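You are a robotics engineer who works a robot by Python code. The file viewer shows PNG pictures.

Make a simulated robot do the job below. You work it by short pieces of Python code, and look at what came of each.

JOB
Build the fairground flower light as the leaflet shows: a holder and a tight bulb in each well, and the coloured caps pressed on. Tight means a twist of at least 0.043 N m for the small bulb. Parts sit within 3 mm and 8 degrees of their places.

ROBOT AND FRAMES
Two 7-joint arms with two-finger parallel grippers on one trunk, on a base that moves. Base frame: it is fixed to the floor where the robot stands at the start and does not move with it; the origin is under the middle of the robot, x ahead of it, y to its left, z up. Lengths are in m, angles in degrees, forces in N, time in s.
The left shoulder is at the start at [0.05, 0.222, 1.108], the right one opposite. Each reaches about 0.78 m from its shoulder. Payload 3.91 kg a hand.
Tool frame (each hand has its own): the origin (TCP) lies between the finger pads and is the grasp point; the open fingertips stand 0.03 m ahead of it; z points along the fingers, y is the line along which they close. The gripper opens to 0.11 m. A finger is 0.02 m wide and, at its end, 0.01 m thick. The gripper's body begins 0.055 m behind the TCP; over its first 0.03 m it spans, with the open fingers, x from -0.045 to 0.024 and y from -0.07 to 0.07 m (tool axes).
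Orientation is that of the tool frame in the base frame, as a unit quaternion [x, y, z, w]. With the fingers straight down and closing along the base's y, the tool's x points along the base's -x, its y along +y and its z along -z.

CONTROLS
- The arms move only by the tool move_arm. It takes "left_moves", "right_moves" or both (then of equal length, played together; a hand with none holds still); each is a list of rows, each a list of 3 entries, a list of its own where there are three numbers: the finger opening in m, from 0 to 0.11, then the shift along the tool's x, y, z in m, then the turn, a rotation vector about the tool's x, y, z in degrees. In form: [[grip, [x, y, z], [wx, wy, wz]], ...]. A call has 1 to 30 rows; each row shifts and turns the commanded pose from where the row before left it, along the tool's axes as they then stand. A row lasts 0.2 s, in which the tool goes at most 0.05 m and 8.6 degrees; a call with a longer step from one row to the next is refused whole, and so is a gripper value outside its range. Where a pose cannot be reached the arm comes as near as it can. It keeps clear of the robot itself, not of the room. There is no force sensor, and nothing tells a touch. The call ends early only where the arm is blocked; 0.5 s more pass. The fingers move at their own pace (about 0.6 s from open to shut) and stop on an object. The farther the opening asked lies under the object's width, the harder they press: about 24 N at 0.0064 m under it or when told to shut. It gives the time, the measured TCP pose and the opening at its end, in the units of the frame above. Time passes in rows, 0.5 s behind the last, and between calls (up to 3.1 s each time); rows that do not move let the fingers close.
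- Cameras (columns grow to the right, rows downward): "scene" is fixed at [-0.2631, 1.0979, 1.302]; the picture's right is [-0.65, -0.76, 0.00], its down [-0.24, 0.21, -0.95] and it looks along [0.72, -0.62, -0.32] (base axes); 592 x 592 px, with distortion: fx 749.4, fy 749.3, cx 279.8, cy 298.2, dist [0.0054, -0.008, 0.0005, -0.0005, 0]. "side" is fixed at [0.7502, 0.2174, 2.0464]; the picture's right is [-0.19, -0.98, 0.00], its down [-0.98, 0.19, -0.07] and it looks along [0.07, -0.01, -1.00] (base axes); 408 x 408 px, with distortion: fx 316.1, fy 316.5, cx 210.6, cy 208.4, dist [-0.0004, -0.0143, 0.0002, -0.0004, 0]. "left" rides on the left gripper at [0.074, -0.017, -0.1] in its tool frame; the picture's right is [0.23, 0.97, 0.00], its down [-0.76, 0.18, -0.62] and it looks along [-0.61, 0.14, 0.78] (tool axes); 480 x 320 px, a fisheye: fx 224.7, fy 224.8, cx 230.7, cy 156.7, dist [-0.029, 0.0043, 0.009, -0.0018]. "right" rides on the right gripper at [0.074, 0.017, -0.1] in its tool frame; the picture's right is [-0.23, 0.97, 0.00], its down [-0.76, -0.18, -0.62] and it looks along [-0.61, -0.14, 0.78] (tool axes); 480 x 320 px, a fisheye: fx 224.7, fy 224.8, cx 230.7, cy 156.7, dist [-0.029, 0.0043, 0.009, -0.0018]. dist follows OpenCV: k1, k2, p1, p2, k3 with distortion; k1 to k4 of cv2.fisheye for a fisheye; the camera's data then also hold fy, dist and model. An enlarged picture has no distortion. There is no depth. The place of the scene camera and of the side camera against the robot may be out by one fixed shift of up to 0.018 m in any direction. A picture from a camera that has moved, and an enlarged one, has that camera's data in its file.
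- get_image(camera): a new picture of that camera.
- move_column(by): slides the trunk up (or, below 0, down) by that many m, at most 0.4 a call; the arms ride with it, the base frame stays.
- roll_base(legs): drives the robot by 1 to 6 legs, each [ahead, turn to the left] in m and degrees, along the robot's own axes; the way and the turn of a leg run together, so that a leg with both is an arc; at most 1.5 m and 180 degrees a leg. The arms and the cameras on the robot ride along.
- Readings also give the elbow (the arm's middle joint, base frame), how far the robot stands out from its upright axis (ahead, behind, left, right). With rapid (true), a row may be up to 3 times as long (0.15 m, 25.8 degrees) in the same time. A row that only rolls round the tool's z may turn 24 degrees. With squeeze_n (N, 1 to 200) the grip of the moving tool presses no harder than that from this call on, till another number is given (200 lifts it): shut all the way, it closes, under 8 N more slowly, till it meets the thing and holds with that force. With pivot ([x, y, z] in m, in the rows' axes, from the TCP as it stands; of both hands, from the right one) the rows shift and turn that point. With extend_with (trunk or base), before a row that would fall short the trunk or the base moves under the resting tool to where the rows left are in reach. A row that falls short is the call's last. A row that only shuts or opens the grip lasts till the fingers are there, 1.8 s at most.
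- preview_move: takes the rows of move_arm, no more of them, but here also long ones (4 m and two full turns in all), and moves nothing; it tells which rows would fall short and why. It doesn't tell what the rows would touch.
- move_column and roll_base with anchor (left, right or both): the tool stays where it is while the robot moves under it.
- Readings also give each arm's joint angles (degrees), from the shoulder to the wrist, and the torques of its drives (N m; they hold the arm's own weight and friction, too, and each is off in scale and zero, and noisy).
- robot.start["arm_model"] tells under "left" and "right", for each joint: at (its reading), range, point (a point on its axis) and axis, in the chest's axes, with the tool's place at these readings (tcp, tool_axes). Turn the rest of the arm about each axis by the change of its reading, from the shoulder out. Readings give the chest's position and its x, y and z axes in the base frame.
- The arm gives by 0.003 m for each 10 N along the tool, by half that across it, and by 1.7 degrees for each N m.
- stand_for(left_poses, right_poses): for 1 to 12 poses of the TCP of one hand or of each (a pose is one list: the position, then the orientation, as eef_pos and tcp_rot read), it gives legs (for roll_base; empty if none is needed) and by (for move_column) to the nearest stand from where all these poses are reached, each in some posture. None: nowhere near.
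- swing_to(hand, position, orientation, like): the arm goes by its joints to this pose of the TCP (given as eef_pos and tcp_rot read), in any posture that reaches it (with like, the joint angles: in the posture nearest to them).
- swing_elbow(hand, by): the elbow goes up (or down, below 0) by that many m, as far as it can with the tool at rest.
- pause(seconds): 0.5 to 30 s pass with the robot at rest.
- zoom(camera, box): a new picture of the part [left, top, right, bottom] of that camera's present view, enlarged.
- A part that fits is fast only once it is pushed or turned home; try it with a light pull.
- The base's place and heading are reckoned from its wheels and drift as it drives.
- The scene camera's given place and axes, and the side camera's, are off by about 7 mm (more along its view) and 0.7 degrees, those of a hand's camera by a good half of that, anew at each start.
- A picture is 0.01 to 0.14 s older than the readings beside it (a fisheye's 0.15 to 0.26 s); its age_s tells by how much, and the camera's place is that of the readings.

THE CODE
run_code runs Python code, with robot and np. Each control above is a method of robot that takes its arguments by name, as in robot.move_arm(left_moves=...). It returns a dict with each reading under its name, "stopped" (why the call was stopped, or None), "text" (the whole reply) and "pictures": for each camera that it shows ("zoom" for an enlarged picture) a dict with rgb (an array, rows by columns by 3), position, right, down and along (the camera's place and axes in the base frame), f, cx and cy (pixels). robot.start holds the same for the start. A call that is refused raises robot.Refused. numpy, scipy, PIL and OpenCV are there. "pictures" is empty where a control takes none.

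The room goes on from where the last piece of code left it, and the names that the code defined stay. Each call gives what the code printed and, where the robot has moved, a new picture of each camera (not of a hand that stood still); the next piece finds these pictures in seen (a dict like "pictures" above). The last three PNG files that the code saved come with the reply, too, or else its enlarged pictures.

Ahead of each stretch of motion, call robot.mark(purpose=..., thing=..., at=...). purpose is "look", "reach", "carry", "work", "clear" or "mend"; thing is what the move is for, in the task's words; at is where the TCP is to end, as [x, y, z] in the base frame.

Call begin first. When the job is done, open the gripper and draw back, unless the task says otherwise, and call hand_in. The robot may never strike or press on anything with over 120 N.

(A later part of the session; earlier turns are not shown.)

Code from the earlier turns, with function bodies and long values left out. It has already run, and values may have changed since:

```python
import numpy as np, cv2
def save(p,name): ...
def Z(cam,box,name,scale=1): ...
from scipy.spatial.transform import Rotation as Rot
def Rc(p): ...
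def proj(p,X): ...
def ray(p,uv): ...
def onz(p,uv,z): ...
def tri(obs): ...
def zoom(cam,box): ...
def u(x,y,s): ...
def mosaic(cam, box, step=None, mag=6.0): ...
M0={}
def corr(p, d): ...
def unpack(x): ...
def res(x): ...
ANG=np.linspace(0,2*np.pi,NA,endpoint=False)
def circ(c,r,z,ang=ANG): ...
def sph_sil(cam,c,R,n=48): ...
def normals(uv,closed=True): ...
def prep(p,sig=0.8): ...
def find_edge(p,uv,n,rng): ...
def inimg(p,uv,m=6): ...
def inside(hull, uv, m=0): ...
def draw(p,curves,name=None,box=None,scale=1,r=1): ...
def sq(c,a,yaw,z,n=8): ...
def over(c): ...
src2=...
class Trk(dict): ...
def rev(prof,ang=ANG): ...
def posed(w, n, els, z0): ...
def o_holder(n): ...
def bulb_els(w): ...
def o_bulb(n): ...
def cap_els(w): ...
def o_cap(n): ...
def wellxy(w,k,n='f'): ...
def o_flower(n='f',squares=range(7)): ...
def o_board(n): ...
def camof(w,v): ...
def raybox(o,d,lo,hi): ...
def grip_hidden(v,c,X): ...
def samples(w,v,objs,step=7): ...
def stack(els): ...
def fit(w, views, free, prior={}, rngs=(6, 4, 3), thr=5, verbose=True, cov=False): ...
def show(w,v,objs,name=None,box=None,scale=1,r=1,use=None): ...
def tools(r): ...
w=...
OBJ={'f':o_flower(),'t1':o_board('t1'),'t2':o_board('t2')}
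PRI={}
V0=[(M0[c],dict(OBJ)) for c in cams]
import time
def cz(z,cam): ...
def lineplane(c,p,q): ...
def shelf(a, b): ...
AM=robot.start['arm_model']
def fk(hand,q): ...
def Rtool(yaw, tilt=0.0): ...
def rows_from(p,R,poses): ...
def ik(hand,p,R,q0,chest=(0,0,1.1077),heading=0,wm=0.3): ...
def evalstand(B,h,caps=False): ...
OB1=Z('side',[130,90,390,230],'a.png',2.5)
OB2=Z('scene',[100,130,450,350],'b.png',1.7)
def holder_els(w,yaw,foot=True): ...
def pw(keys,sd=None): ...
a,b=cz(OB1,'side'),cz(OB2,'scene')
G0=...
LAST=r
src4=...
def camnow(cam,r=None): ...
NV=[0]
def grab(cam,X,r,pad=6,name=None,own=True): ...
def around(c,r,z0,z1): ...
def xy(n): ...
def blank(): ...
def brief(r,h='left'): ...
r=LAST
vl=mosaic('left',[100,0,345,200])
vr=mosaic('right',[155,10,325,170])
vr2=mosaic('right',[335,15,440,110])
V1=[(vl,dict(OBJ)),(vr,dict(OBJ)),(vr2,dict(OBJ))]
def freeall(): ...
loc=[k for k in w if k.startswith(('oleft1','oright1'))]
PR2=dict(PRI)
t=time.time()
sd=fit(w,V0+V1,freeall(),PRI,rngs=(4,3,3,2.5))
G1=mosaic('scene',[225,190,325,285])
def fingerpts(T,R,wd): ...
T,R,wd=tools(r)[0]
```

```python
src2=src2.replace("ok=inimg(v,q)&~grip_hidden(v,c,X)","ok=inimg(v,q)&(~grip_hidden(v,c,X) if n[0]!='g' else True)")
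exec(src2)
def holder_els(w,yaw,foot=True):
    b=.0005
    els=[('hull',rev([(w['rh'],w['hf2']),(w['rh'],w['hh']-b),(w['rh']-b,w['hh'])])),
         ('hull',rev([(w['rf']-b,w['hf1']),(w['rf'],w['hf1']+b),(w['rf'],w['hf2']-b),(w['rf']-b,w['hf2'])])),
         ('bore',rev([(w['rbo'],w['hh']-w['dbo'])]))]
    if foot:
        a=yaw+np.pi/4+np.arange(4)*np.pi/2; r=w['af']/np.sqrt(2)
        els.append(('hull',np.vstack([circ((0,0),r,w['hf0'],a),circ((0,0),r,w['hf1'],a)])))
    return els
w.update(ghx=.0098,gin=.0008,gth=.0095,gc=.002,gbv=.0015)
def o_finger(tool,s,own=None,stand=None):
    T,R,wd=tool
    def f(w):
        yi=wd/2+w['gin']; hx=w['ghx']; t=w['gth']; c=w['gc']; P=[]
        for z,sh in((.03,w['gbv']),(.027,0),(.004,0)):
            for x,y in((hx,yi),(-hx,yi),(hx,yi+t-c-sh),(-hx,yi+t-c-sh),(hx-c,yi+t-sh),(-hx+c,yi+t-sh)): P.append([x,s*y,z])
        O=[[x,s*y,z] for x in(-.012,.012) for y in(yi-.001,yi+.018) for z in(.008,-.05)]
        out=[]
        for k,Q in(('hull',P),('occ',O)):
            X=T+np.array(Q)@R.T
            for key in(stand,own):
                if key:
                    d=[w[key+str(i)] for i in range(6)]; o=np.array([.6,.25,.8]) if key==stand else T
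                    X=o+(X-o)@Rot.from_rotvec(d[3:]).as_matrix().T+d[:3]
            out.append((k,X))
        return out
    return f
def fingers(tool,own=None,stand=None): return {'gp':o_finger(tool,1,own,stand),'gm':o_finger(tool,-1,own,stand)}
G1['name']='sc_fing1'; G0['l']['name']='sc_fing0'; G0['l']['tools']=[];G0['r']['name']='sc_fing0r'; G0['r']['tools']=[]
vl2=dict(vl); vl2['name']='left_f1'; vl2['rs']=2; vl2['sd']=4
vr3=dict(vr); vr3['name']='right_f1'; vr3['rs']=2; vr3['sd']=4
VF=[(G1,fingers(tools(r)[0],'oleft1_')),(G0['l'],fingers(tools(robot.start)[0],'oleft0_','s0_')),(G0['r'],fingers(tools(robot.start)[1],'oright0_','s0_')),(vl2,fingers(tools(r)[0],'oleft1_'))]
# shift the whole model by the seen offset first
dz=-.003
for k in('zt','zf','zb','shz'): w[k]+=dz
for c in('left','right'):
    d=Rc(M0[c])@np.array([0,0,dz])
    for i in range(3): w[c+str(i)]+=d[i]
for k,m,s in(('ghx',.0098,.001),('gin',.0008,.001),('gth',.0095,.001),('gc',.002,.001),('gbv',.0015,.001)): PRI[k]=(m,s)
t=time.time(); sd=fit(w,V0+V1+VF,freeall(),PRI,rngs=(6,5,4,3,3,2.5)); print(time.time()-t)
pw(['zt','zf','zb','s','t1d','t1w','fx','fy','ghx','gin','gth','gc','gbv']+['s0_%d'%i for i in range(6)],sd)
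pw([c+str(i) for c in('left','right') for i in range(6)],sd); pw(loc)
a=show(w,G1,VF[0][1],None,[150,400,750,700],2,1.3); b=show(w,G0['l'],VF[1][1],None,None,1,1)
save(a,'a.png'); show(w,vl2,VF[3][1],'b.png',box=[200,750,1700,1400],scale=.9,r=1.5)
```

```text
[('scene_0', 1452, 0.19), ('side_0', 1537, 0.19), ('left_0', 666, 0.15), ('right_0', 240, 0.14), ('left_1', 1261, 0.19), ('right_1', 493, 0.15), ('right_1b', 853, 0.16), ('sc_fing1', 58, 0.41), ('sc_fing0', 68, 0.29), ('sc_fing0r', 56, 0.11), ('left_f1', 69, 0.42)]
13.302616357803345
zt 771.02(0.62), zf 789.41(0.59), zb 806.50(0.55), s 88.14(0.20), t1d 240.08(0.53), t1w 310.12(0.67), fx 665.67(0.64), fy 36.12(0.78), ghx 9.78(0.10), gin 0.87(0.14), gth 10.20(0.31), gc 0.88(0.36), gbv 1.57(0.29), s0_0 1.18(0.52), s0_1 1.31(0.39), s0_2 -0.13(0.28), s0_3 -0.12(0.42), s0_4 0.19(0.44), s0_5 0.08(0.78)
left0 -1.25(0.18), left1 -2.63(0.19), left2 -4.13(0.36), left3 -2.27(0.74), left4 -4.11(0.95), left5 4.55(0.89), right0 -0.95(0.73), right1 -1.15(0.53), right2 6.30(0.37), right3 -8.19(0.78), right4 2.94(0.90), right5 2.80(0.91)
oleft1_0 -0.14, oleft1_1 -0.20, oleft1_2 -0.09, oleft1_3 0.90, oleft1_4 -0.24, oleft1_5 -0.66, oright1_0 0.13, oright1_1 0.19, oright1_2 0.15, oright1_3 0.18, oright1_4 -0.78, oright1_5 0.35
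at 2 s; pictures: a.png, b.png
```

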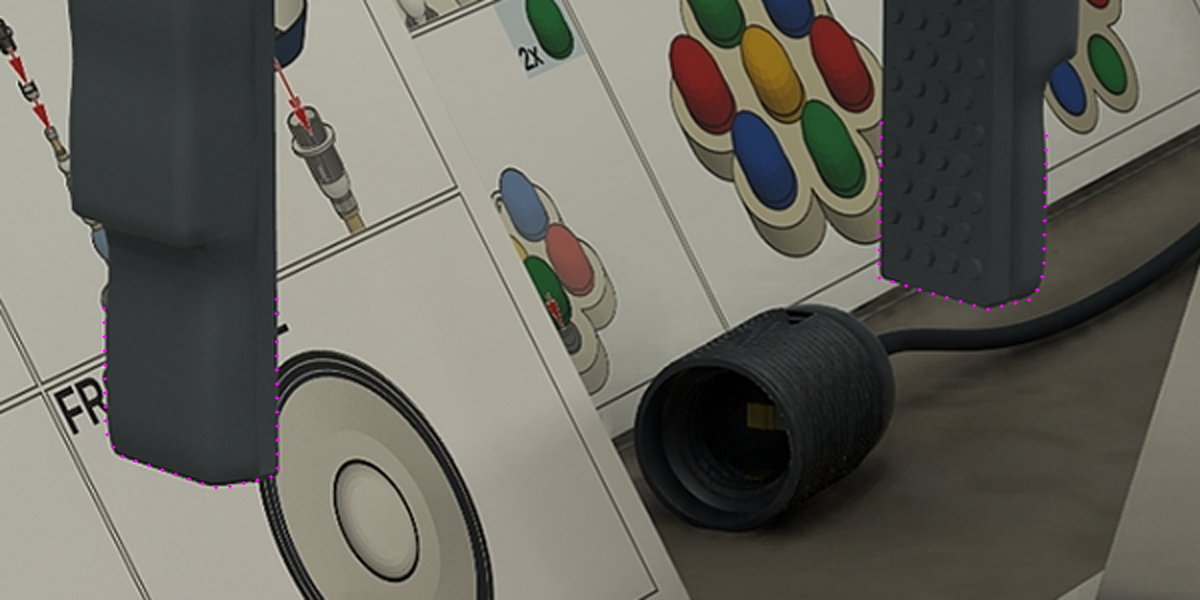

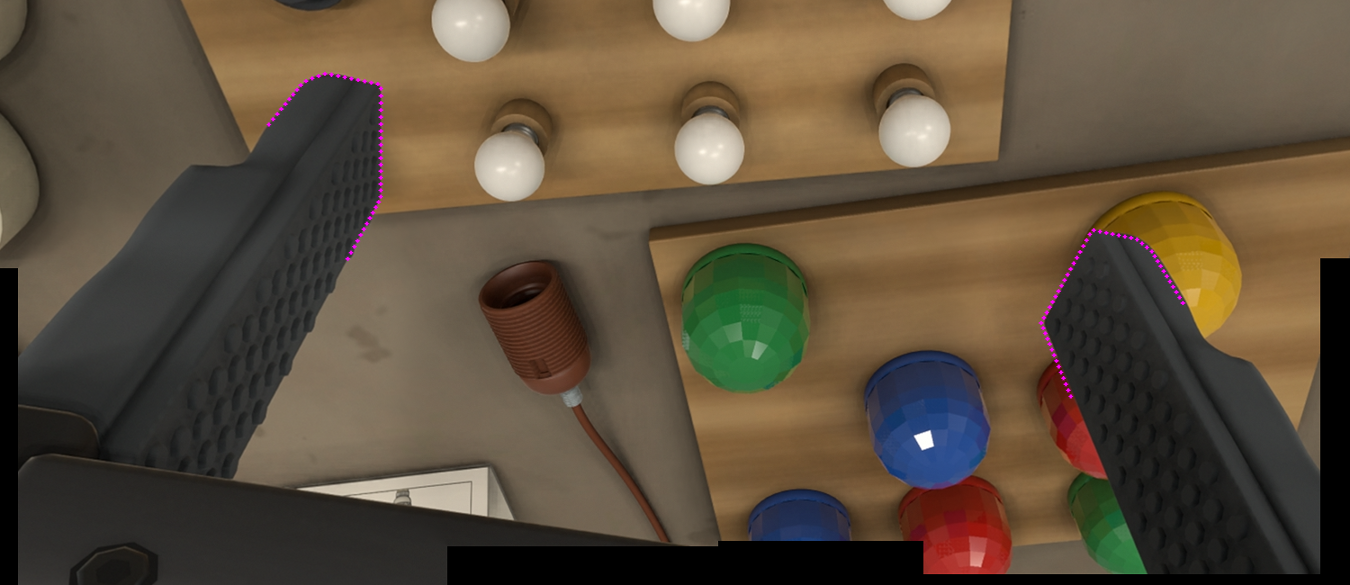

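```python
src5=r'''
from scipy.spatial.transform import Slerp
def smooth(x): x=np.clip(x,0,1); return x*x*(3-2*x)
def curve(pts,rad):
    pts=[np.array(p,float) for p in pts]; out=[pts[0]]
    for i in range(1,len(pts)-1):
        a,b,c=pts[i-1],pts[i],pts[i+1]; r=rad[i-1] if hasattr(rad,'__len__') else rad
        la,lc=np.linalg.norm(a-b),np.linalg.norm(c-b); ri,ro=(r if hasattr(r,'__len__') else (r,r))
        p=b+(a-b)/la*min(ri,la*(.5 if i>1 else 1)); q=b+(c-b)/lc*min(ro,lc*(.5 if i<len(pts)-2 else 1))
        for t in np.linspace(0,1,25): out.append((1-t)**2*p+2*t*(1-t)*b+t*t*q)
    out.append(pts[-1]); P=np.array(out); s=np.r_[0,np.cumsum(np.linalg.norm(np.diff(P,axis=0),axis=1))]
    return P,s
def path(start,pts,R1=None,g1=None,rad=.04,vmax=.04,v0=.008,v1=.004,acc=.011,dec=.008,rot=(0,1),gr=(0,1),wmax=7.8,n=None):
    g0,p0,R0=start; R1=R0 if R1 is None else R1; g1=g0 if g1 is None else g1
    P,s=curve([p0]+list(pts),rad); L=s[-1]; rv=Rot.from_matrix(R0.T@R1).as_rotvec(); ang=np.degrees(np.linalg.norm(rv))
    S=np.linspace(0,L,600); ds=S[1]
    def fr(x,rg):
        x=np.clip((x/L-rg[0])/(rg[1]-rg[0]),0,1); return .5*x+.5*smooth(x)
    dth=np.gradient(fr(S,rot)*ang,ds)
    v=np.minimum(vmax,wmax/np.maximum(dth,1e-6)); v[0]=min(v[0],v0); v[-1]=min(v[-1],v1)
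    for i in range(1,600): v[i]=min(v[i],np.sqrt(v[i-1]**2+2*acc*ds))
    for i in range(598,-1,-1): v[i]=min(v[i],np.sqrt(v[i+1]**2+2*dec*ds))
    T=np.r_[0,np.cumsum(ds/(.5*(v[1:]+v[:-1])))]; N=max(int(np.ceil(T[-1])),n or 0); out=[]
    for k in range(1,N+1):
        x=np.interp(k/N*T[-1],T,S); p=np.array([np.interp(x,s,P[:,j]) for j in range(3)])
        out.append((g0+(g1-g0)*fr(x,gr),p,R0@Rot.from_rotvec(rv*fr(x,rot)).as_matrix()))
    return out
def go(left=None,right=None,preview=False,**kw):
    global LAST
    a={}
    for h,ps in(('left',left),('right',right)):
        if ps: a[h+'_moves']=rows_from(CMD[h][1],CMD[h][2],ps)
    if preview: 
        r=robot.preview_move(**a); print(r['text']); return r
    r=robot.move_arm(**a,**kw); LAST=r
    for h,ps in(('left',left),('right',right)):
        if ps:
            CMD[h]=ps[-1]; e=np.array(r[h+'_eef_pos'])-ps[-1][1]; er=Rot.from_matrix(Rot.from_quat(r[h+'_tcp_rot']).as_matrix()@ps[-1][2].T).as_rotvec(degrees=True)
            LOG.append((h,r['time_s'],ps[-1],e,er,r[h+'_width'],r[h+'_joint angles'],r[h+'_joint torques']))
            print('%s t=%.1f n=%d pos'%(h,r['time_s'],len(ps)),r[h+'_eef_pos'],'err mm',(e*1000).round(1),'deg',er.round(2),'w',r[h+'_width'],'q',np.round(r[h+'_joint angles']).astype(int),'tq',r[h+'_joint torques'])
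    extra=[l for l in r['text'].split('\n') if not l.startswith(('time_s','left_','right_','trunk travel','robot x','stands out','chest '))]
    if r['stopped'] or extra: print('STOPPED' if r['stopped'] else 'NOTE',r['stopped'],extra)
    return r
def hold(pose,g,n=1): return [(g,pose[1],pose[2])]*n
UP=np.array([0,0,1.])
'''
exec(src5); LOG=[]
CMD={h:(0.11,np.array(LAST[h+'_eef_pos']),Rot.from_quat(LAST[h+'_tcp_rot']).as_matrix()) for h in('left','right')}
CMD['left']=(.11,np.array([.5288,.4172,1.0289]),Rtool(0.1)); CMD['right']=(.11,np.array([.5884,.0368,1.0137]),Rtool(0))
def dyaw(k): return (np.degrees(w['fa']+w['wa']-w['H%da'%k])+45)%90-45
print([round(dyaw(k),1) for k in range(7)])
ZG=w['zt']+.0197+.03
g=np.r_[xy('H6'),ZG]
L=path(CMD['left'],[g+UP*.10,g+UP*.035],Rtool(-15),.046,rad=.05,rot=(0,.85),gr=(0,.8))
Rp=path(CMD['right'],[[.575,-.15,.97],[.56,-.23,.90]],Rtool(65,45),rad=.06)
n=max(len(L),len(Rp)); print(len(L),len(Rp))
L=path(CMD['left'],[g+UP*.10,g+UP*.035],Rtool(-15),.046,rad=.05,rot=(0,.85),gr=(0,.8),n=n); Rp=path(CMD['right'],[[.575,-.15,.97],[.56,-.23,.90]],Rtool(65,45),rad=.06,n=n)
go(L,Rp,preview=True); blank()
print(ik('right',Rp[-1][1],Rp[-1][2],AM['right']['at'],np.array(LAST['chest position'])))
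```

```text
[np.float64(19.9), np.float64(-3.7), np.float64(-0.1), np.float64(40.2), np.float64(-2.3), np.float64(11.0), np.float64(-8.4)]
10 13
every row is in reach
(array([ 63.6902,  86.2697, -78.5906, 125.1004, 107.9327, -40.2305, -40.6009]), np.float64(1.8913989240815512e-06), array([106.3098,  60.7303,  68.4094,  18.8996,  56.0673,  74.7695, 131.3991]), array([ 0.2735, -0.5165,  1.0934]))
at 2 s; pictures: scene, side, n.png
```

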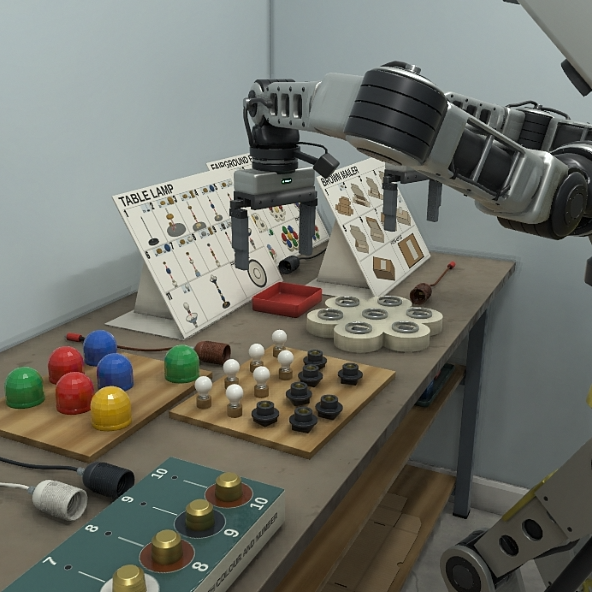

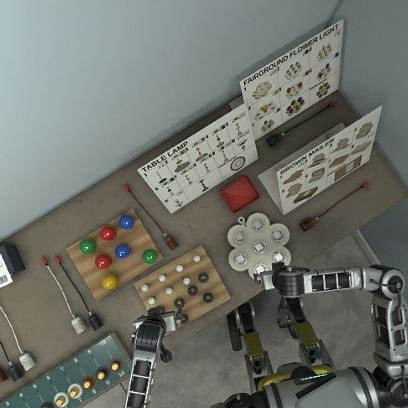

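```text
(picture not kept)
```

```python
robot.mark(purpose='reach',thing='first holder',at=[float(x) for x in g])
r=go(L,Rp); print(r['chest position'],r['left_elbow'],r['right_elbow'])
X=np.vstack([around(xy(n),.025,w['zt'],w['zt']+.05) for n in('H6','H5','H4','B6','B5')]+[fingerpts(*tools(r)[0])[::12]])
vA=grab('left',X,r); vB=grab('right',np.vstack([around(xy('f'),.135,w['zf'],w['zf']+.005),around(xy('H6'),.03,w['zt'],.85)]),r)
vS=grab('scene',around(xy('H6'),.04,.77,.87),r); vS['tools']=[]
show(w,vA,{**OBJ,**fingers(tools(r)[0],vA['own'])},'a.png',scale=.7); show(w,vB,OBJ,'b.png',scale=.8); show(w,vS,{**OBJ,**fingers(tools(r)[0],vA['own'])},'c.png')
```

```text
left t=5.3 n=13 pos [0.5108, 0.2709, 0.8567] err mm [0.7 0.9 1. ] deg [-0.01 -0.11  0.05] w 0.0458 q [-44 130  19 130  93 -48  46] tq [8.35, 3.79, 3.54, -0.54, -0.02, 0.02, -0.04]
right t=5.3 n=13 pos [0.5582, -0.2299, 0.8998] err mm [-1.8  0.1 -0.2] deg [ 0.   -0.29 -0.14] w 0.1099 q [ 61  86 -76 125 107 -40 -41] tq [7.18, 2.66, 6.15, 1.08, 0.39, 0.58, 0.09]
NOTE None ["left joints allow a turn about the tool's z of: [210.0, -130.0]", "right joints allow a turn about the tool's z of: [210.0, -130.0]"]
[0.1863, 0.0012, 1.11] [0.3887, 0.4496, 1.2328] [0.2759, -0.5156, 1.0933]
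at 5 s; pictures: scene, right, left, side, a.png, b.png, c.png
```

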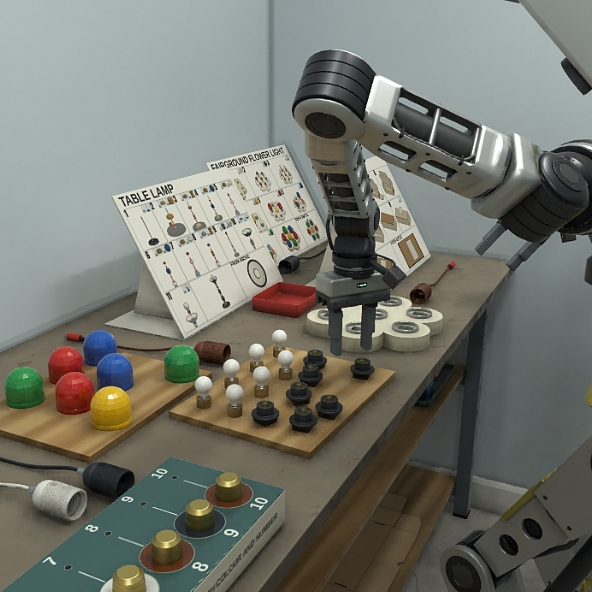

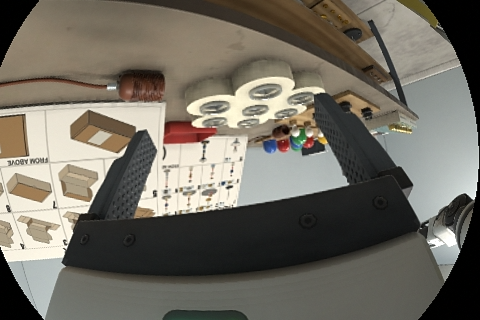

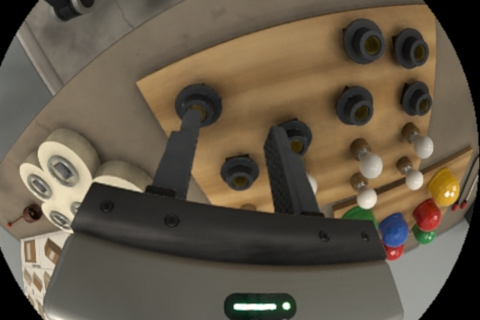

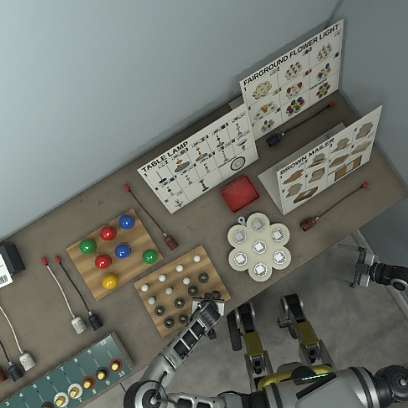

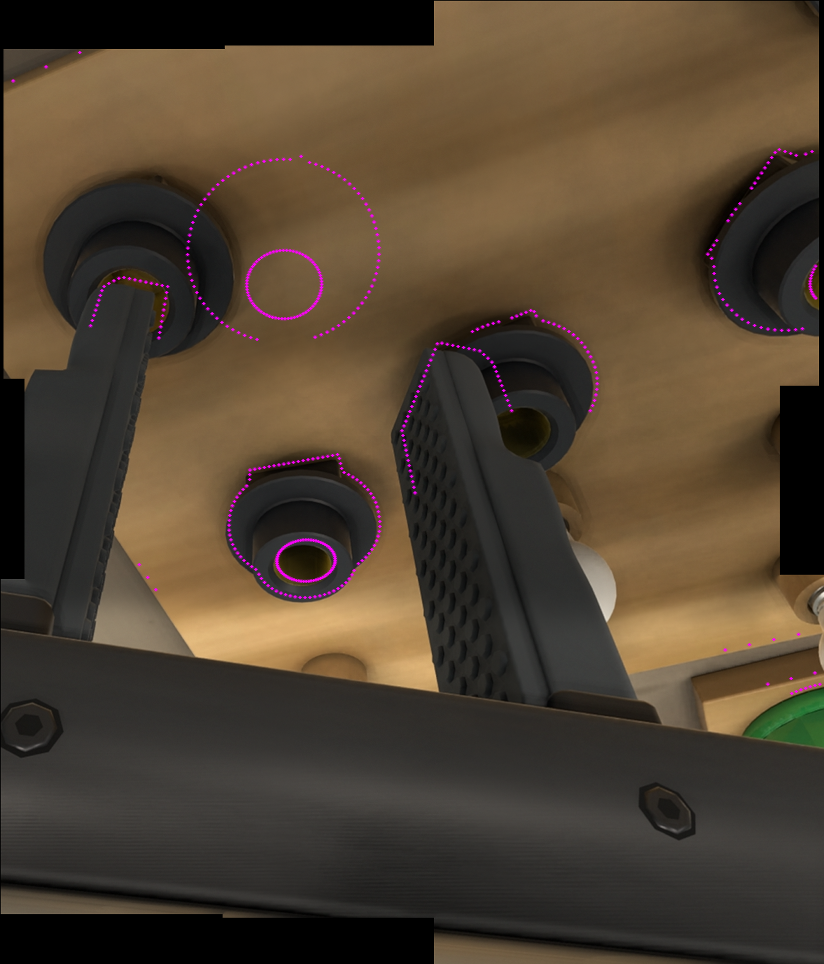

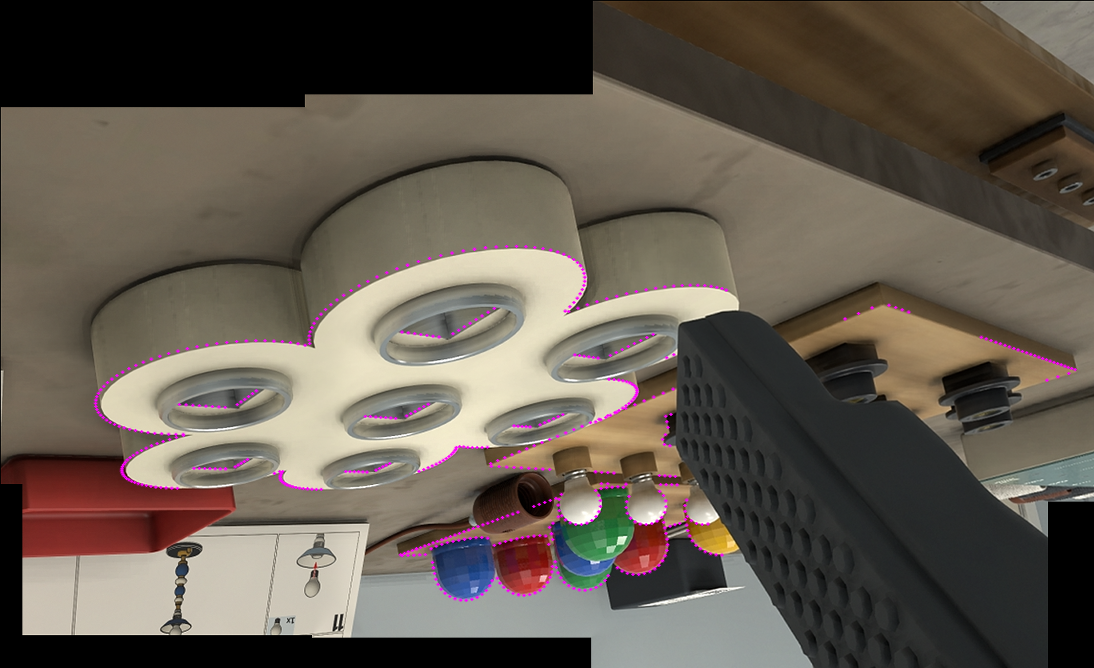

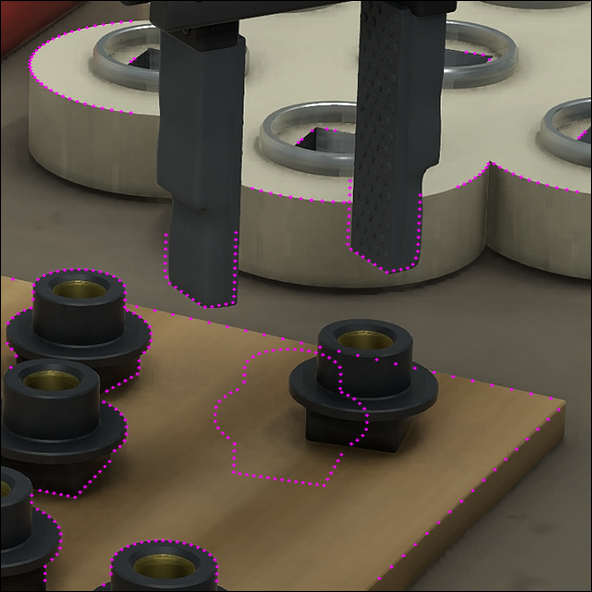

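```python
for v,rr,h in((M0['left'],robot.start,'left'),(vl,None,'left'),(vA,r,'left'),(M0['right'],robot.start,'right'),(vr,None,'right'),(vB,r,'right')):
    T,R,wd=v['tools'][0 if h=='left' else 1]; print(h,R.T@(v['position']-T),(Rc(v)@R).ravel().round(4))
vS2=grab('scene',np.vstack([around(xy(n),.03,.77,.82) for n in OBJ if n[0] in'HB']),r); vD=grab('side',np.vstack([around(xy(n),.05,.77,.82) for n in OBJ if n[0] in'HB']),r)
c=camof(w,vS); p=onz(c,[(363,336)],w['zt']+w['hh'])[0]; print(p,xy('H6'))
w['H7x'],w['H7y'],w['H7a']=p[0],p[1],w['H6a']
OBJ.pop('H6'); OBJ['H7']=o_holder('H7')
vS2['tools']=tools(r)
sd=fit(w,[(vS2,OBJ,['H7'])],['H7x','H7y','H7a'],rngs=(8,5,3,3)); pw(['H7x','H7y','H7a','H6a'],sd)
show(w,vS2,OBJ,'a.png'); show(w,vD,OBJ,'b.png')
```

```text
left [ 0.074  -0.0178 -0.0992] [ 0.2249  0.9744  0.0013 -0.7617  0.1766 -0.6234 -0.6077  0.1392  0.7819]
left [ 0.0751 -0.0175 -0.0997] [ 0.2267  0.974   0.004  -0.7607  0.1796 -0.6238 -0.6083  0.1384  0.7816]
left [ 0.073  -0.0201 -0.0988] [ 0.2292  0.9734 -0.0001 -0.7603  0.179  -0.6245 -0.6078  0.1432  0.781 ]
right [ 0.0734  0.018  -0.0997] [-0.2274  0.9738  0.0003 -0.7615 -0.1776 -0.6234 -0.607  -0.142   0.7819]
right [ 0.0743  0.0165 -0.1003] [-0.2273  0.9738  0.0003 -0.7625 -0.1778 -0.6221 -0.6058 -0.1416  0.783 ]
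right [ 0.0731  0.0164 -0.0981] [-0.2276  0.9738  0.0006 -0.7621 -0.1777 -0.6226 -0.6061 -0.1422  0.7826]
[0.512  0.24   0.7997] [0.5101 0.27  ]
[('scene4', 60, 0.16)]
H7x 511.27(0.14), H7y 239.89(0.15), H7a 2063.23(18.70), H6a 2096.35
at 5 s; pictures: a.png, b.png
```

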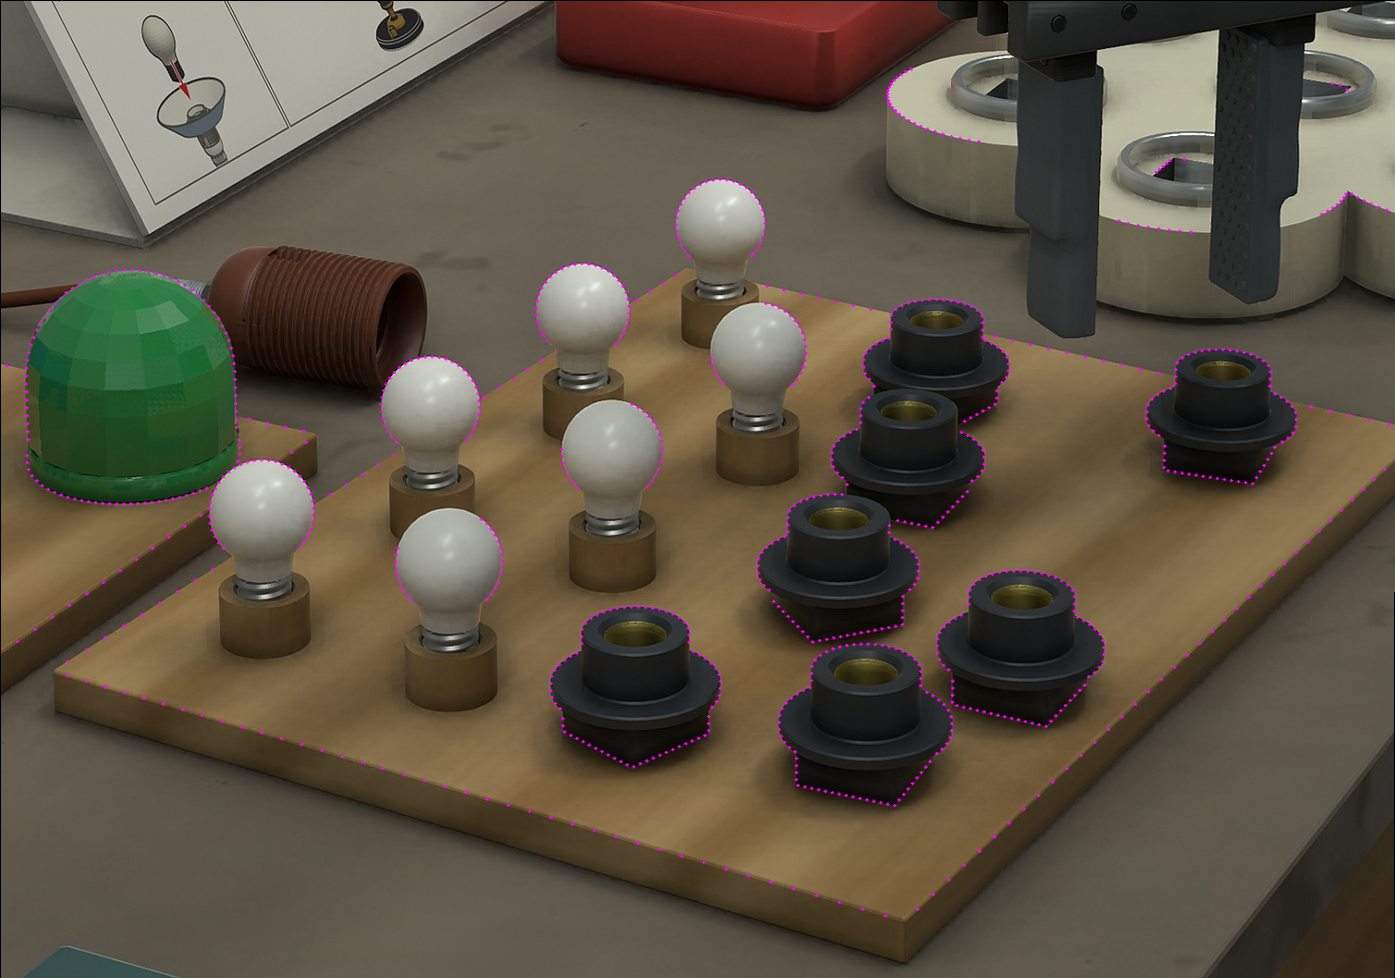

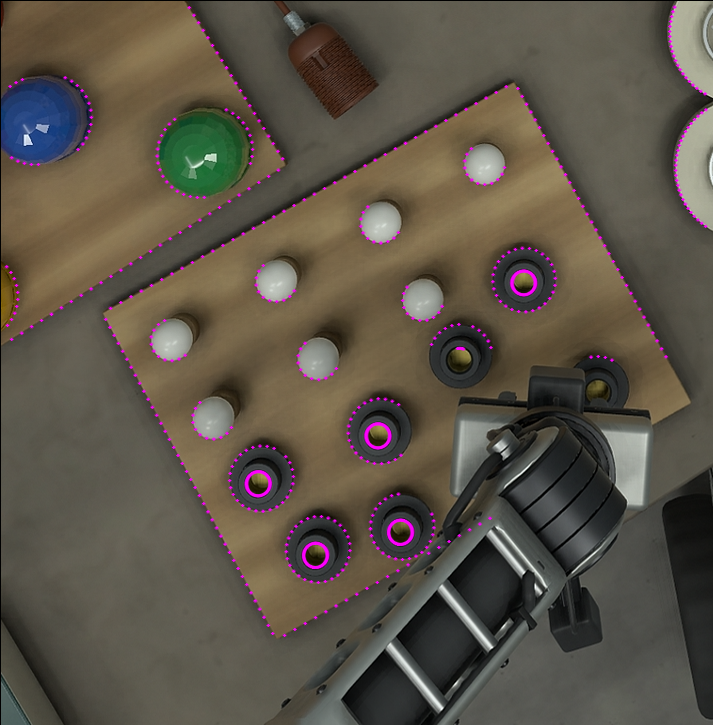

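```python
src6=r'''
def mount(h):
    s=1 if h=='left' else -1
    M=np.array([[.2274*s,.9738,0],[-.7615,.1778*s,-.6233],[-.607,.1417*s,.782]]); uu,ss,vt=np.linalg.svd(M)
    return np.array([.074,-.0173*s,-.0998]),uu@vt
def tool_of(p,h,wd):
    t,M=mount(h); R=Rc(p).T@M; return (p['position']-R@t,R,wd)
def tools(r):
    return [tool_of(camnow(h),h,r[h+'_width']) for h in('left','right')]
'''
exec(src6)
t0=[tool_of(M0[h],h,.11) for h in('left','right')]; t1=[tool_of(vl,'left',.11),tool_of(vr,'right',.11)]; t2=tools(r)
print('tool from camera - commanded',(t2[0][0]-CMD['left'][1])*1000,(t2[1][0]-CMD['right'][1])*1000,Rot.from_matrix(t2[0][1]@CMD['left'][2].T).as_rotvec(degrees=True))
for v in(vA,vB,vS2,vD): v['tools']=t2
vA['tcp']=t2[0][0]; vB['tcp']=t2[1][0]
vA2=dict(vA); vA2.update(name='left_f2',rs=2,sd=3); vB2=dict(vB); vB2.update(name='right_f2',rs=2,sd=3)
vl0=dict(M0['left']); vl0.update(name='left_f0',rs=2,sd=3)
vS3=dict(vS2); vS3['tools']=[]; vS3['name']='sc_f2'
VF=[(G1,fingers(t1[0],'oleft1_')),(G0['l'],fingers(t0[0],'oleft0_','s0_')),(G0['r'],fingers(t0[1],'oright0_','s0_')),(vl2,fingers(t1[0],'oleft1_')),
    (vA2,fingers(t2[0],vA['own'])),(vB2,fingers(t2[1],vB['own'])),(vS3,fingers(t2[0],vA['own']))]
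V2=[(vA,dict(OBJ)),(vB,dict(OBJ)),(vS2,dict(OBJ))]
loc=[k for k in w if k.startswith((vA['own'],vB['own']))]
PR2=dict(PRI)
for k in loc: PR2[k]=(0,.002)
fit(w,V2[:2],loc,PR2,rngs=(12,8,5,3)); pw(loc)
t=time.time(); sd=fit(w,V0+V1+V2+VF,freeall(),PRI,rngs=(6,4,3,3,2.5)); print(time.time()-t)
pw(['zt','zf','zb','s','t1d','t1w','fx','fy','H7x','H7y','ghx','gin','gth','gc','gbv']+['s0_%d'%i for i in range(6)],sd)
pw([c+str(i) for c in('left','right') for i in range(6)],sd); pw([k for k in w if k[0]=='o'])
show(w,vA,{**OBJ,**fingers(t2[0],vA['own'])},'a.png',box=[0,100,1200,1000],scale=.9)
```

```text
tool from camera - commanded [ 1.1416 -1.9346  0.0425] [-0.2019  1.3594 -0.8222] [-0.0115 -0.1995  0.1616]
[('left1', 317, 0.32), ('right2', 535, 0.16)]
o1_0 -1.24, o1_1 1.25, o1_2 -0.61, o1_3 -2.19, o1_4 -0.01, o1_5 -2.26, o2_0 0.03, o2_1 -2.83, o2_2 0.08, o2_3 0.43, o2_4 -0.24, o2_5 0.15
[('scene_0', 1470, 0.18), ('side_0', 1540, 0.18), ('left_0', 669, 0.14), ('right_0', 257, 0.15), ('left_1', 1259, 0.22), ('right_1', 480, 0.15), ('right_1b', 866, 0.17), ('left1', 305, 0.23), ('right2', 507, 0.17), ('scene4', 805, 0.18), ('sc_fing1', 51, 0.33), ('sc_fing0', 73, 0.39), ('sc_fing0r', 60, 0.31), ('left_f1', 87, 0.33), ('left_f2', 64, 1.2), ('right_f2', 47, 0.66), ('sc_f2', 39, 0.47)]
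13.289224624633789
zt 771.92(0.19), zf 790.24(0.19), zb 807.21(0.19), s 87.61(0.07), t1d 238.76(0.17), t1w 308.45(0.21), fx 664.70(0.19), fy 36.91(0.21), H7x 511.41(0.19), H7y 239.32(0.18), ghx 9.77(0.06), gin 0.61(0.07), gth 10.55(0.16), gc 1.42(0.21), gbv 1.88(0.21), s0_0 2.07(0.32), s0_1 0.84(0.32), s0_2 -0.30(0.26), s0_3 0.39(0.40), s0_4 0.04(0.42), s0_5 0.27(0.70)
left0 -1.86(0.13), left1 -3.43(0.13), left2 -3.37(0.17), left3 -1.91(0.64), left4 -4.84(0.70), left5 4.57(0.57), right0 -0.04(0.15), right1 -1.32(0.15), right2 6.82(0.26), right3 -8.25(0.54), right4 3.14(0.64), right5 2.74(0.57)
oleft1_0 0.25, oleft1_1 -0.57, oleft1_2 -0.14, oleft1_3 0.85, oleft1_4 -0.33, oleft1_5 -0.40, oright1_0 -0.30, oright1_1 0.05, oright1_2 -0.36, oright1_3 -0.02, oright1_4 -0.41, oright1_5 0.07, oleft0_0 0.41, oleft0_1 0.12, oleft0_2 0.24, oleft0_3 -0.33, oleft0_4 -0.50, oleft0_5 1.06, oright0_0 -0.40, oright0_1 -0.12, oright0_2 -0.35, oright0_3 0.54, oright0_4 0.60, oright0_5 0.10, o1_0 -0.50, o1_1 1.11, o1_2 0.44, o1_3 0.04, o1_4 0.71, o1_5 -0.08, o2_0 0.52, o2_1 -0.59, o2_2 0.17, o2_3 0.29, o2_4 -0.47, o2_5 -0.30
at 5 s; pictures: a.png
```

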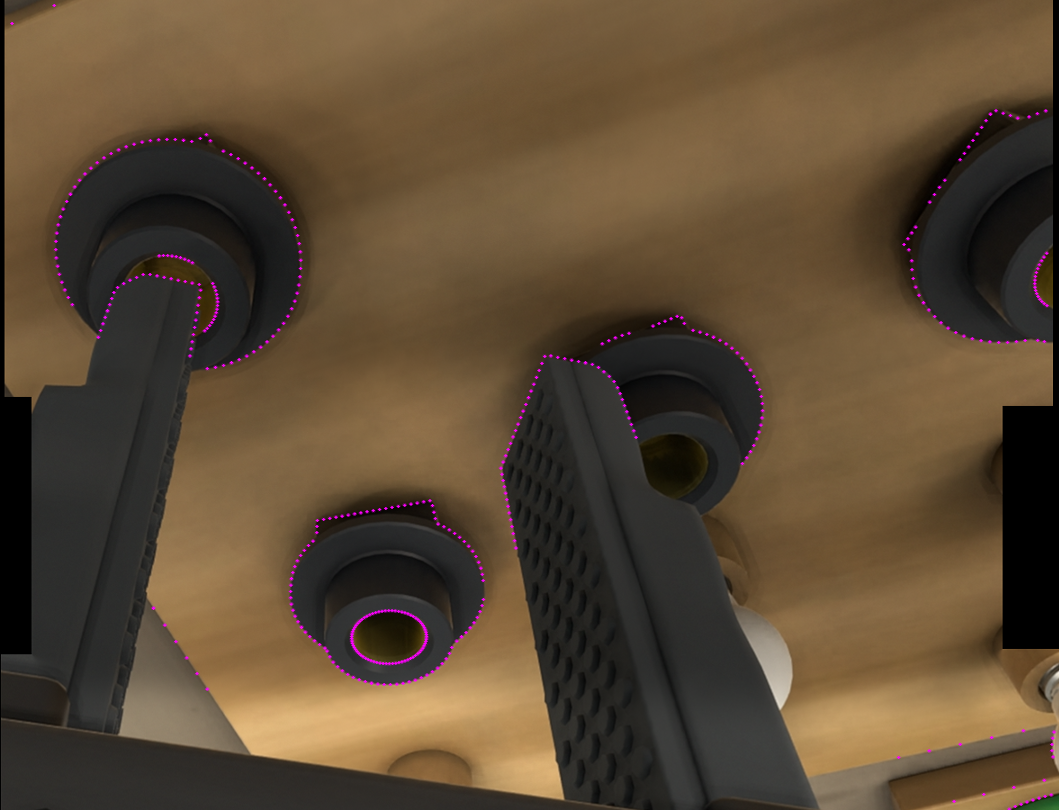

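```python
for k in w:
    if k[0]=='o': PRI[k]=(0,.0008 if int(k[-1])<3 else .0015)
PRI.update(s=(.088,.0001),t1d=(.24,.0003),t1w=(.31,.0003),t2d=(.24,.0003),t2w=(.31,.0003))
src4=src4.replace("(0,.0003 if i<3 else .0008)","(0,.0008 if i<3 else .0015)"); exec(src4)
sd=fit(w,V0+V1+V2+VF,freeall(),PRI,rngs=(4,3,3,2.5))
pw(['zt','zf','zb','s','t1d','t1w','fx','fy','H7x','H7y','ghx','gin','gth','gc','gbv','aw','af','rh','rb','hh','hf1']+['s0_%d'%i for i in range(6)],sd)
pw([c+str(i) for c in('left','right') for i in range(6)],sd); pw([k for k in w if k[0]=='o'])
def truetool(v):
    h=v['cam']; T,R,wd=v['tools'][0 if h=='left' else 1]; d=np.array([w[v['own']+str(i)] for i in range(6)]); Rd=Rot.from_rotvec(d[3:]).as_matrix()
    return v['tcp']+Rd@(T-v['tcp'])+d[:3],Rd@R
def offs(v):
    T,R=truetool(v); c=CMD[v['cam']]; return T-c[1],Rot.from_matrix(R@c[2].T).as_rotvec(degrees=True)
print(offs(vA),offs(vB)); blank()
```

```text
[('scene_0', 1450, 0.19), ('side_0', 1504, 0.17), ('left_0', 669, 0.15), ('right_0', 242, 0.15), ('left_1', 1261, 0.2), ('right_1', 498, 0.15), ('right_1b', 885, 0.17), ('left1', 306, 0.21), ('right2', 520, 0.16), ('scene4', 809, 0.18), ('sc_fing1', 60, 0.38), ('sc_fing0', 67, 0.3), ('sc_fing0r', 61, 0.18), ('left_f1', 87, 0.31), ('left_f2', 71, 0.72), ('right_f2', 47, 0.35), ('sc_f2', 48, 0.38)]
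zt 771.26(0.38), zf 789.64(0.38), zb 806.71(0.38), s 88.04(0.05), t1d 239.92(0.14), t1w 309.90(0.16), fx 665.23(0.43), fy 36.54(0.43), H7x 511.16(0.42), H7y 239.91(0.42), ghx 9.79(0.06), gin 0.84(0.06), gth 10.46(0.15), gc 1.22(0.20), gbv 1.65(0.18), aw 27.14(0.05), af 24.91(0.07), rh 12.89(0.04), rb 13.02(0.02), hh 28.63(0.07), hf1 12.13(0.08), s0_0 1.21(0.71), s0_1 1.30(0.75), s0_2 0.02(0.41), s0_3 0.20(0.46), s0_4 0.04(0.47), s0_5 0.88(1.24)
left0 -1.80(0.16), left1 -3.26(0.17), left2 -4.14(0.14), left3 -1.50(0.95), left4 -5.12(0.92), left5 4.70(0.76), right0 -0.04(0.22), right1 -1.07(0.20), right2 6.07(0.28), right3 -7.91(0.90), right4 3.02(1.04), right5 2.69(0.86)
oleft1_0 0.22, oleft1_1 0.63, oleft1_2 0.23, oleft1_3 1.66, oleft1_4 -0.33, oleft1_5 0.04, oright1_0 -0.25, oright1_1 -0.30, oright1_2 -0.18, oright1_3 0.04, oright1_4 -1.05, oright1_5 0.12, oleft0_0 0.44, oleft0_1 1.00, oleft0_2 0.41, oleft0_3 0.28, oleft0_4 -0.52, oleft0_5 1.18, oright0_0 -0.39, oright0_1 -0.95, oright0_2 -0.37, oright0_3 1.08, oright0_4 0.66, oright0_5 -0.31, o1_0 -0.75, o1_1 1.83, o1_2 0.07, o1_3 -0.30, o1_4 0.53, o1_5 -0.14, o2_0 0.65, o2_1 -2.23, o2_2 -0.08, o2_3 0.69, o2_4 -0.38, o2_5 -0.05
(array([ 0.0004, -0.0001,  0.0001]), array([-0.0289, -0.1689,  0.1537])) (array([ 0.0004, -0.0009, -0.0009]), array([-0.0164, -0.294 , -0.1656]))
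at 5 s; pictures: n.png
```

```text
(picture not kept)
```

```python
src7=r'''
def setpose(v,T,R):
    t,M=mount(v['cam']); v['position']=T+R@t; v['right'],v['down'],v['along']=M@R.T; v['tcp']=T.copy()
def look(X,cam='left',sdp=.0008,sdr=.002,pad=6):
    r=LAST; v=grab(cam,X,r,pad); i=0 if cam=='left' else 1; c=CMD[cam]
    v['seen']=v['tools'][i]; v['tools'][i]=(c[1].copy(),c[2].copy(),r[cam+'_width']); setpose(v,c[1],c[2]); v['cmd']=c
    for j in range(6): PRI[v['own']+str(j)]=(0,sdp if j<3 else sdr)
    return v
def ownk(v): return [v['own']+str(i) for i in range(6)]
def wide(keys,s): return {**PRI,**{k:(w[k],s) for k in keys}}
def mm(x): return (np.array(x)*1000).round(2)
def adjust(h,dp=(0,0,0),dr=(0,0,0)):
    g,p,R=CMD[h]; CMD[h]=(g,p+np.array(dp),Rot.from_rotvec(dr,degrees=True).as_matrix()@R)
_go=go
def go(left=None,right=None,preview=False,**kw):
    global LAST
    a={}
    for h,ps in(('left',left),('right',right)):
        if ps: a[h+'_moves']=rows_from(CMD[h][1],CMD[h][2],ps)
    if preview: 
        r=robot.preview_move(**a); print(r['text']); return r
    r=robot.move_arm(**a,**kw); LAST=r
    for h,ps in(('left',left),('right',right)):
        if ps:
            CMD[h]=ps[-1]; e=np.array(r[h+'_eef_pos'])-ps[-1][1]; er=Rot.from_matrix(Rot.from_quat(r[h+'_tcp_rot']).as_matrix()@ps[-1][2].T).as_rotvec(degrees=True)
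            LOG.append((h,r['time_s'],ps[-1],e,er,r[h+'_width'],r[h+'_joint angles'],r[h+'_joint torques']))
            print('%s t=%.1f n=%d'%(h,r['time_s'],len(ps)),r[h+'_eef_pos'],'err',(e*1000).round(1),er.round(1),'w',r[h+'_width'],'q',np.round(r[h+'_joint angles']).astype(int),'tq',r[h+'_joint torques'])
    extra=[l for l in r['text'].split('\n') if not l.startswith(('time_s','left_','right_','trunk travel','robot x','stands out','chest ','left joints allow','right joints allow'))]
    if r['stopped'] or extra: print('STOPPED' if r['stopped'] else 'NOTE',r['stopped'],extra)
    if r['stopped']: raise RuntimeError('stopped: %s'%r['stopped'])
    return r
def mark(p,t,at): robot.mark(purpose=p,thing=t,at=[round(float(x),4) for x in at])
'''
exec(src7)
adjust('left',(.0004,0,.0002),(0,-.14,.12)); adjust('right',(0,-.0006,-.0006),(0,-.29,-.15))
ZG=w['zt']+.0197+.03
g=np.r_[xy('H7'),ZG]
L=path(CMD['left'],[g+UP*.026,g],Rtool(-15),.038,rad=.014,vmax=.02,v1=.003,dec=.004,gr=(.5,1),rot=(0,.5))
L+=hold(L[-1],0.0)
mark('reach','first holder',g); r=go(L)
v=look(around(xy('H7'),.045,w['zt'],w['zt']+.03)); vS=grab('scene',around(xy('H7'),.03,.77,.83),r); vS['tools']=[]
fg=fingers(v['tools'][0],v['own'])
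show(w,v,{**OBJ,**fg},'a.png',scale=.8); show(w,vS,{**OBJ,**fg},'b.png',scale=1.3)
```

```text
left t=7.2 n=6 [0.5106, 0.2401, 0.8212] err [-0.6  0.2  0.2] [ 0.2 -0.  -0.2] w 0.025 q [-55 138  24 128  86 -43  57] tq [9.31, 3.1, 3.46, -0.15, 0.03, 0.01, -0.05]
at 7 s; pictures: scene, left, side, a.png, b.png
```

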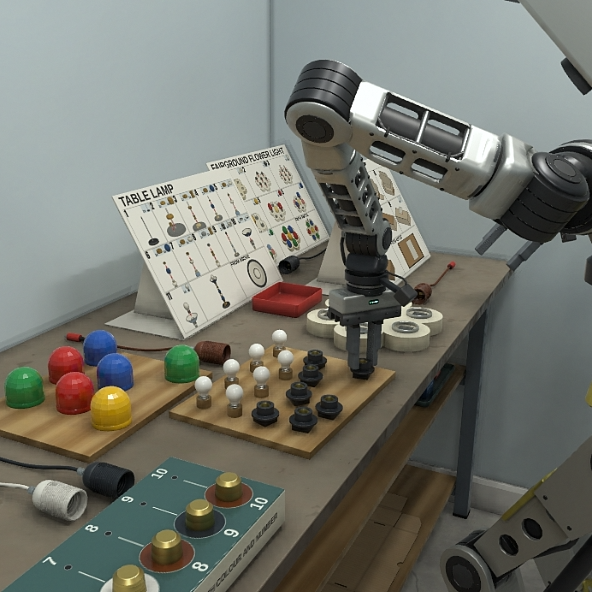

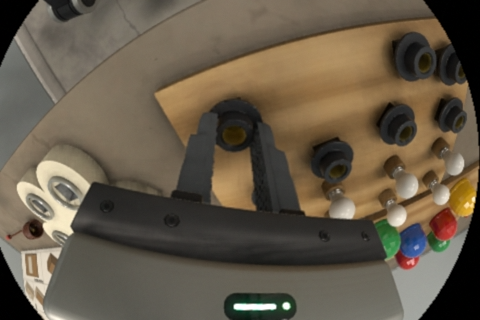

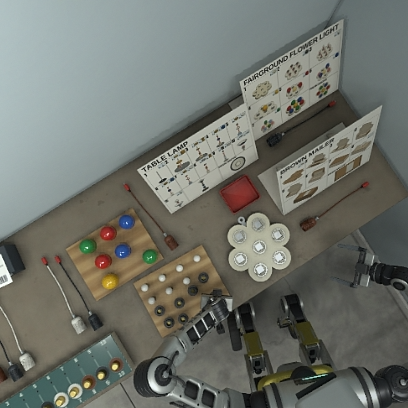

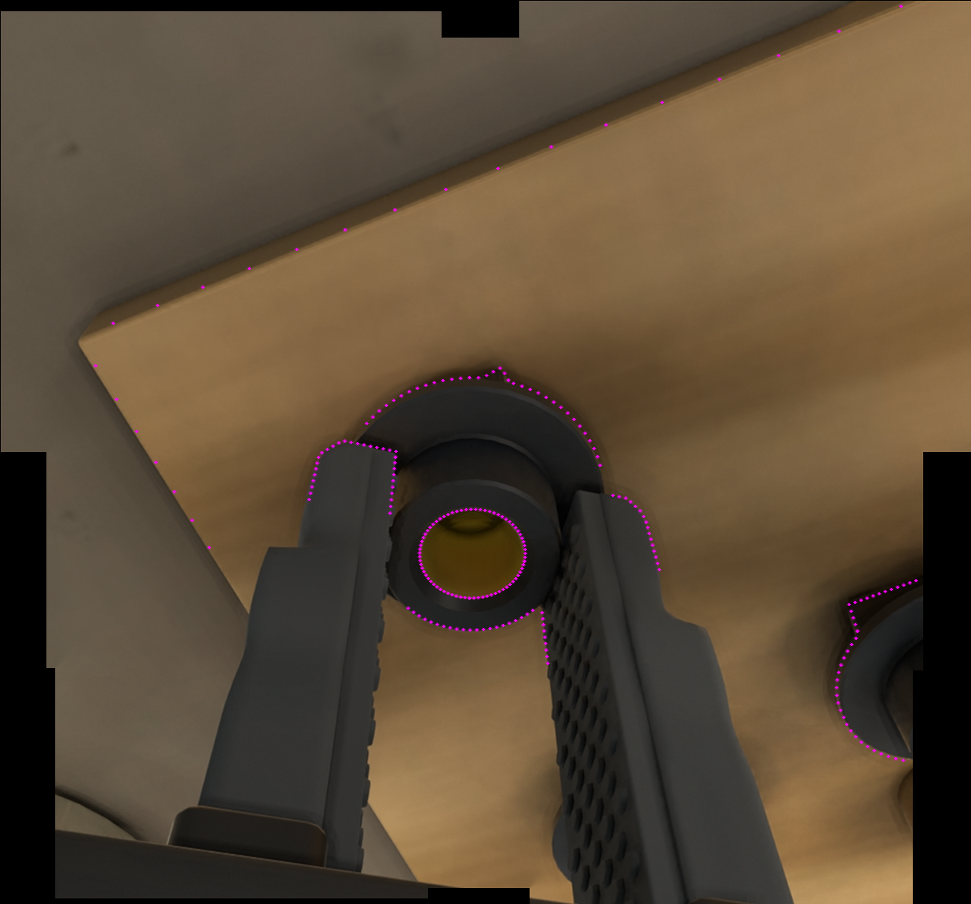

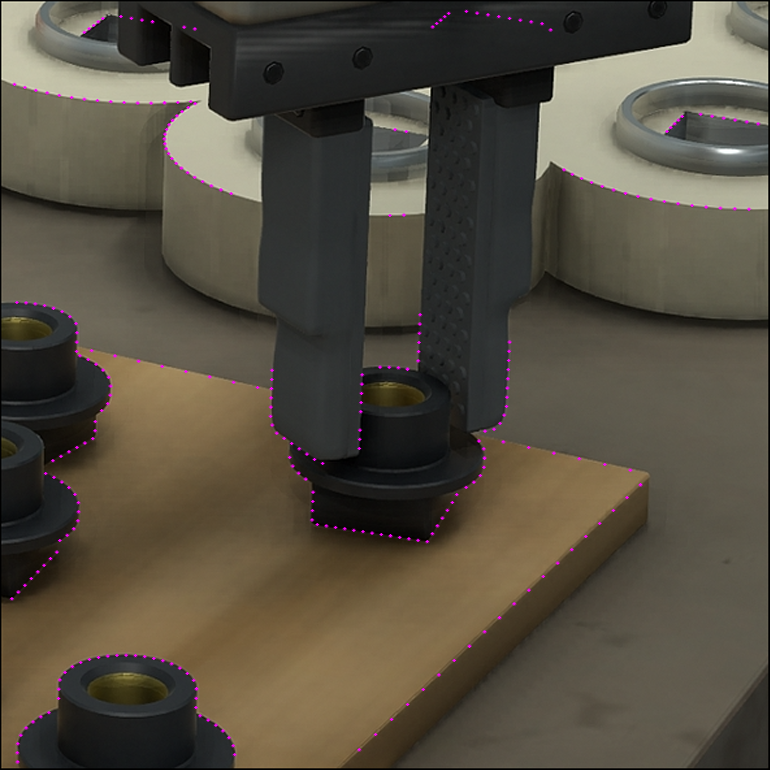

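```python
w['H7a']=w['H6a']*.5+w['H7a']*.5
yawp=-15+dyaw(7); print(yawp)
ZH=w['zf']+.003+.0497
tg=np.r_[wellxy(w,6),ZH]; p=CMD['left'][1]
L=path(CMD['left'],[[p[0],p[1],.885],[tg[0],tg[1],.885],tg],Rtool(yawp),rad=[(.04,.06),(.06,.03)],rot=(.15,.8))
print(len(L)); r=robot.preview_move(left_moves=rows_from(CMD['left'][1],CMD['left'][2],L)); print(r['text'])
ch=np.array(LAST['chest position'])
print(ik('left',tg+UP*.06,Rtool(yawp),[85,20,-95,90,85,-80,40],ch))
print(ik('left',p+UP*.1,Rtool(-15),[85,60,-95,120,85,-80,40],ch))
blank()
```

```text
-22.37871412426935
12
left hand would fall short: row 6, 7, 8, 9, 10, 11 (row 6: joint 1, 2 at its end (1 is at the shoulder); short by 0.009 m and 0.0 degrees; another posture of the arm reaches the last pose; with extend_with the robot looks for a place from which the rows are in reach)
(array([ 94.3876,  16.1815, -99.5787,  82.0352,  95.3703, -82.3389,  42.766 ]), np.float64(2.8803265621787224e-06), array([ 75.6124,  39.1815,  47.4213,  61.9648,  68.6297,  32.6611, 129.234 ]), array([0.5271, 0.2874, 1.1285]))
(array([ 96.9793,  67.3801, -97.5061, 131.9031,  91.2808, -87.4214,  49.322 ]), np.float64(2.358329933203833e-06), array([ 73.0207,  79.6199,  49.4939,  12.0969,  72.7192,  27.5786, 122.678 ]), array([0.3685, 0.4905, 1.1233]))
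at 7 s; pictures: scene, side, n.png
```

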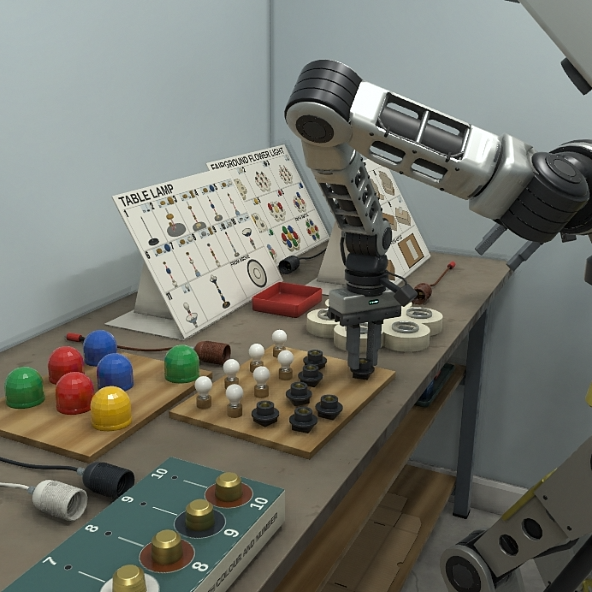

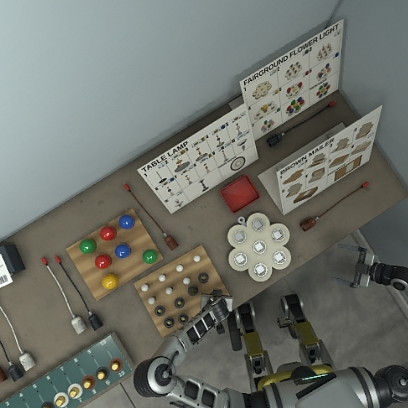

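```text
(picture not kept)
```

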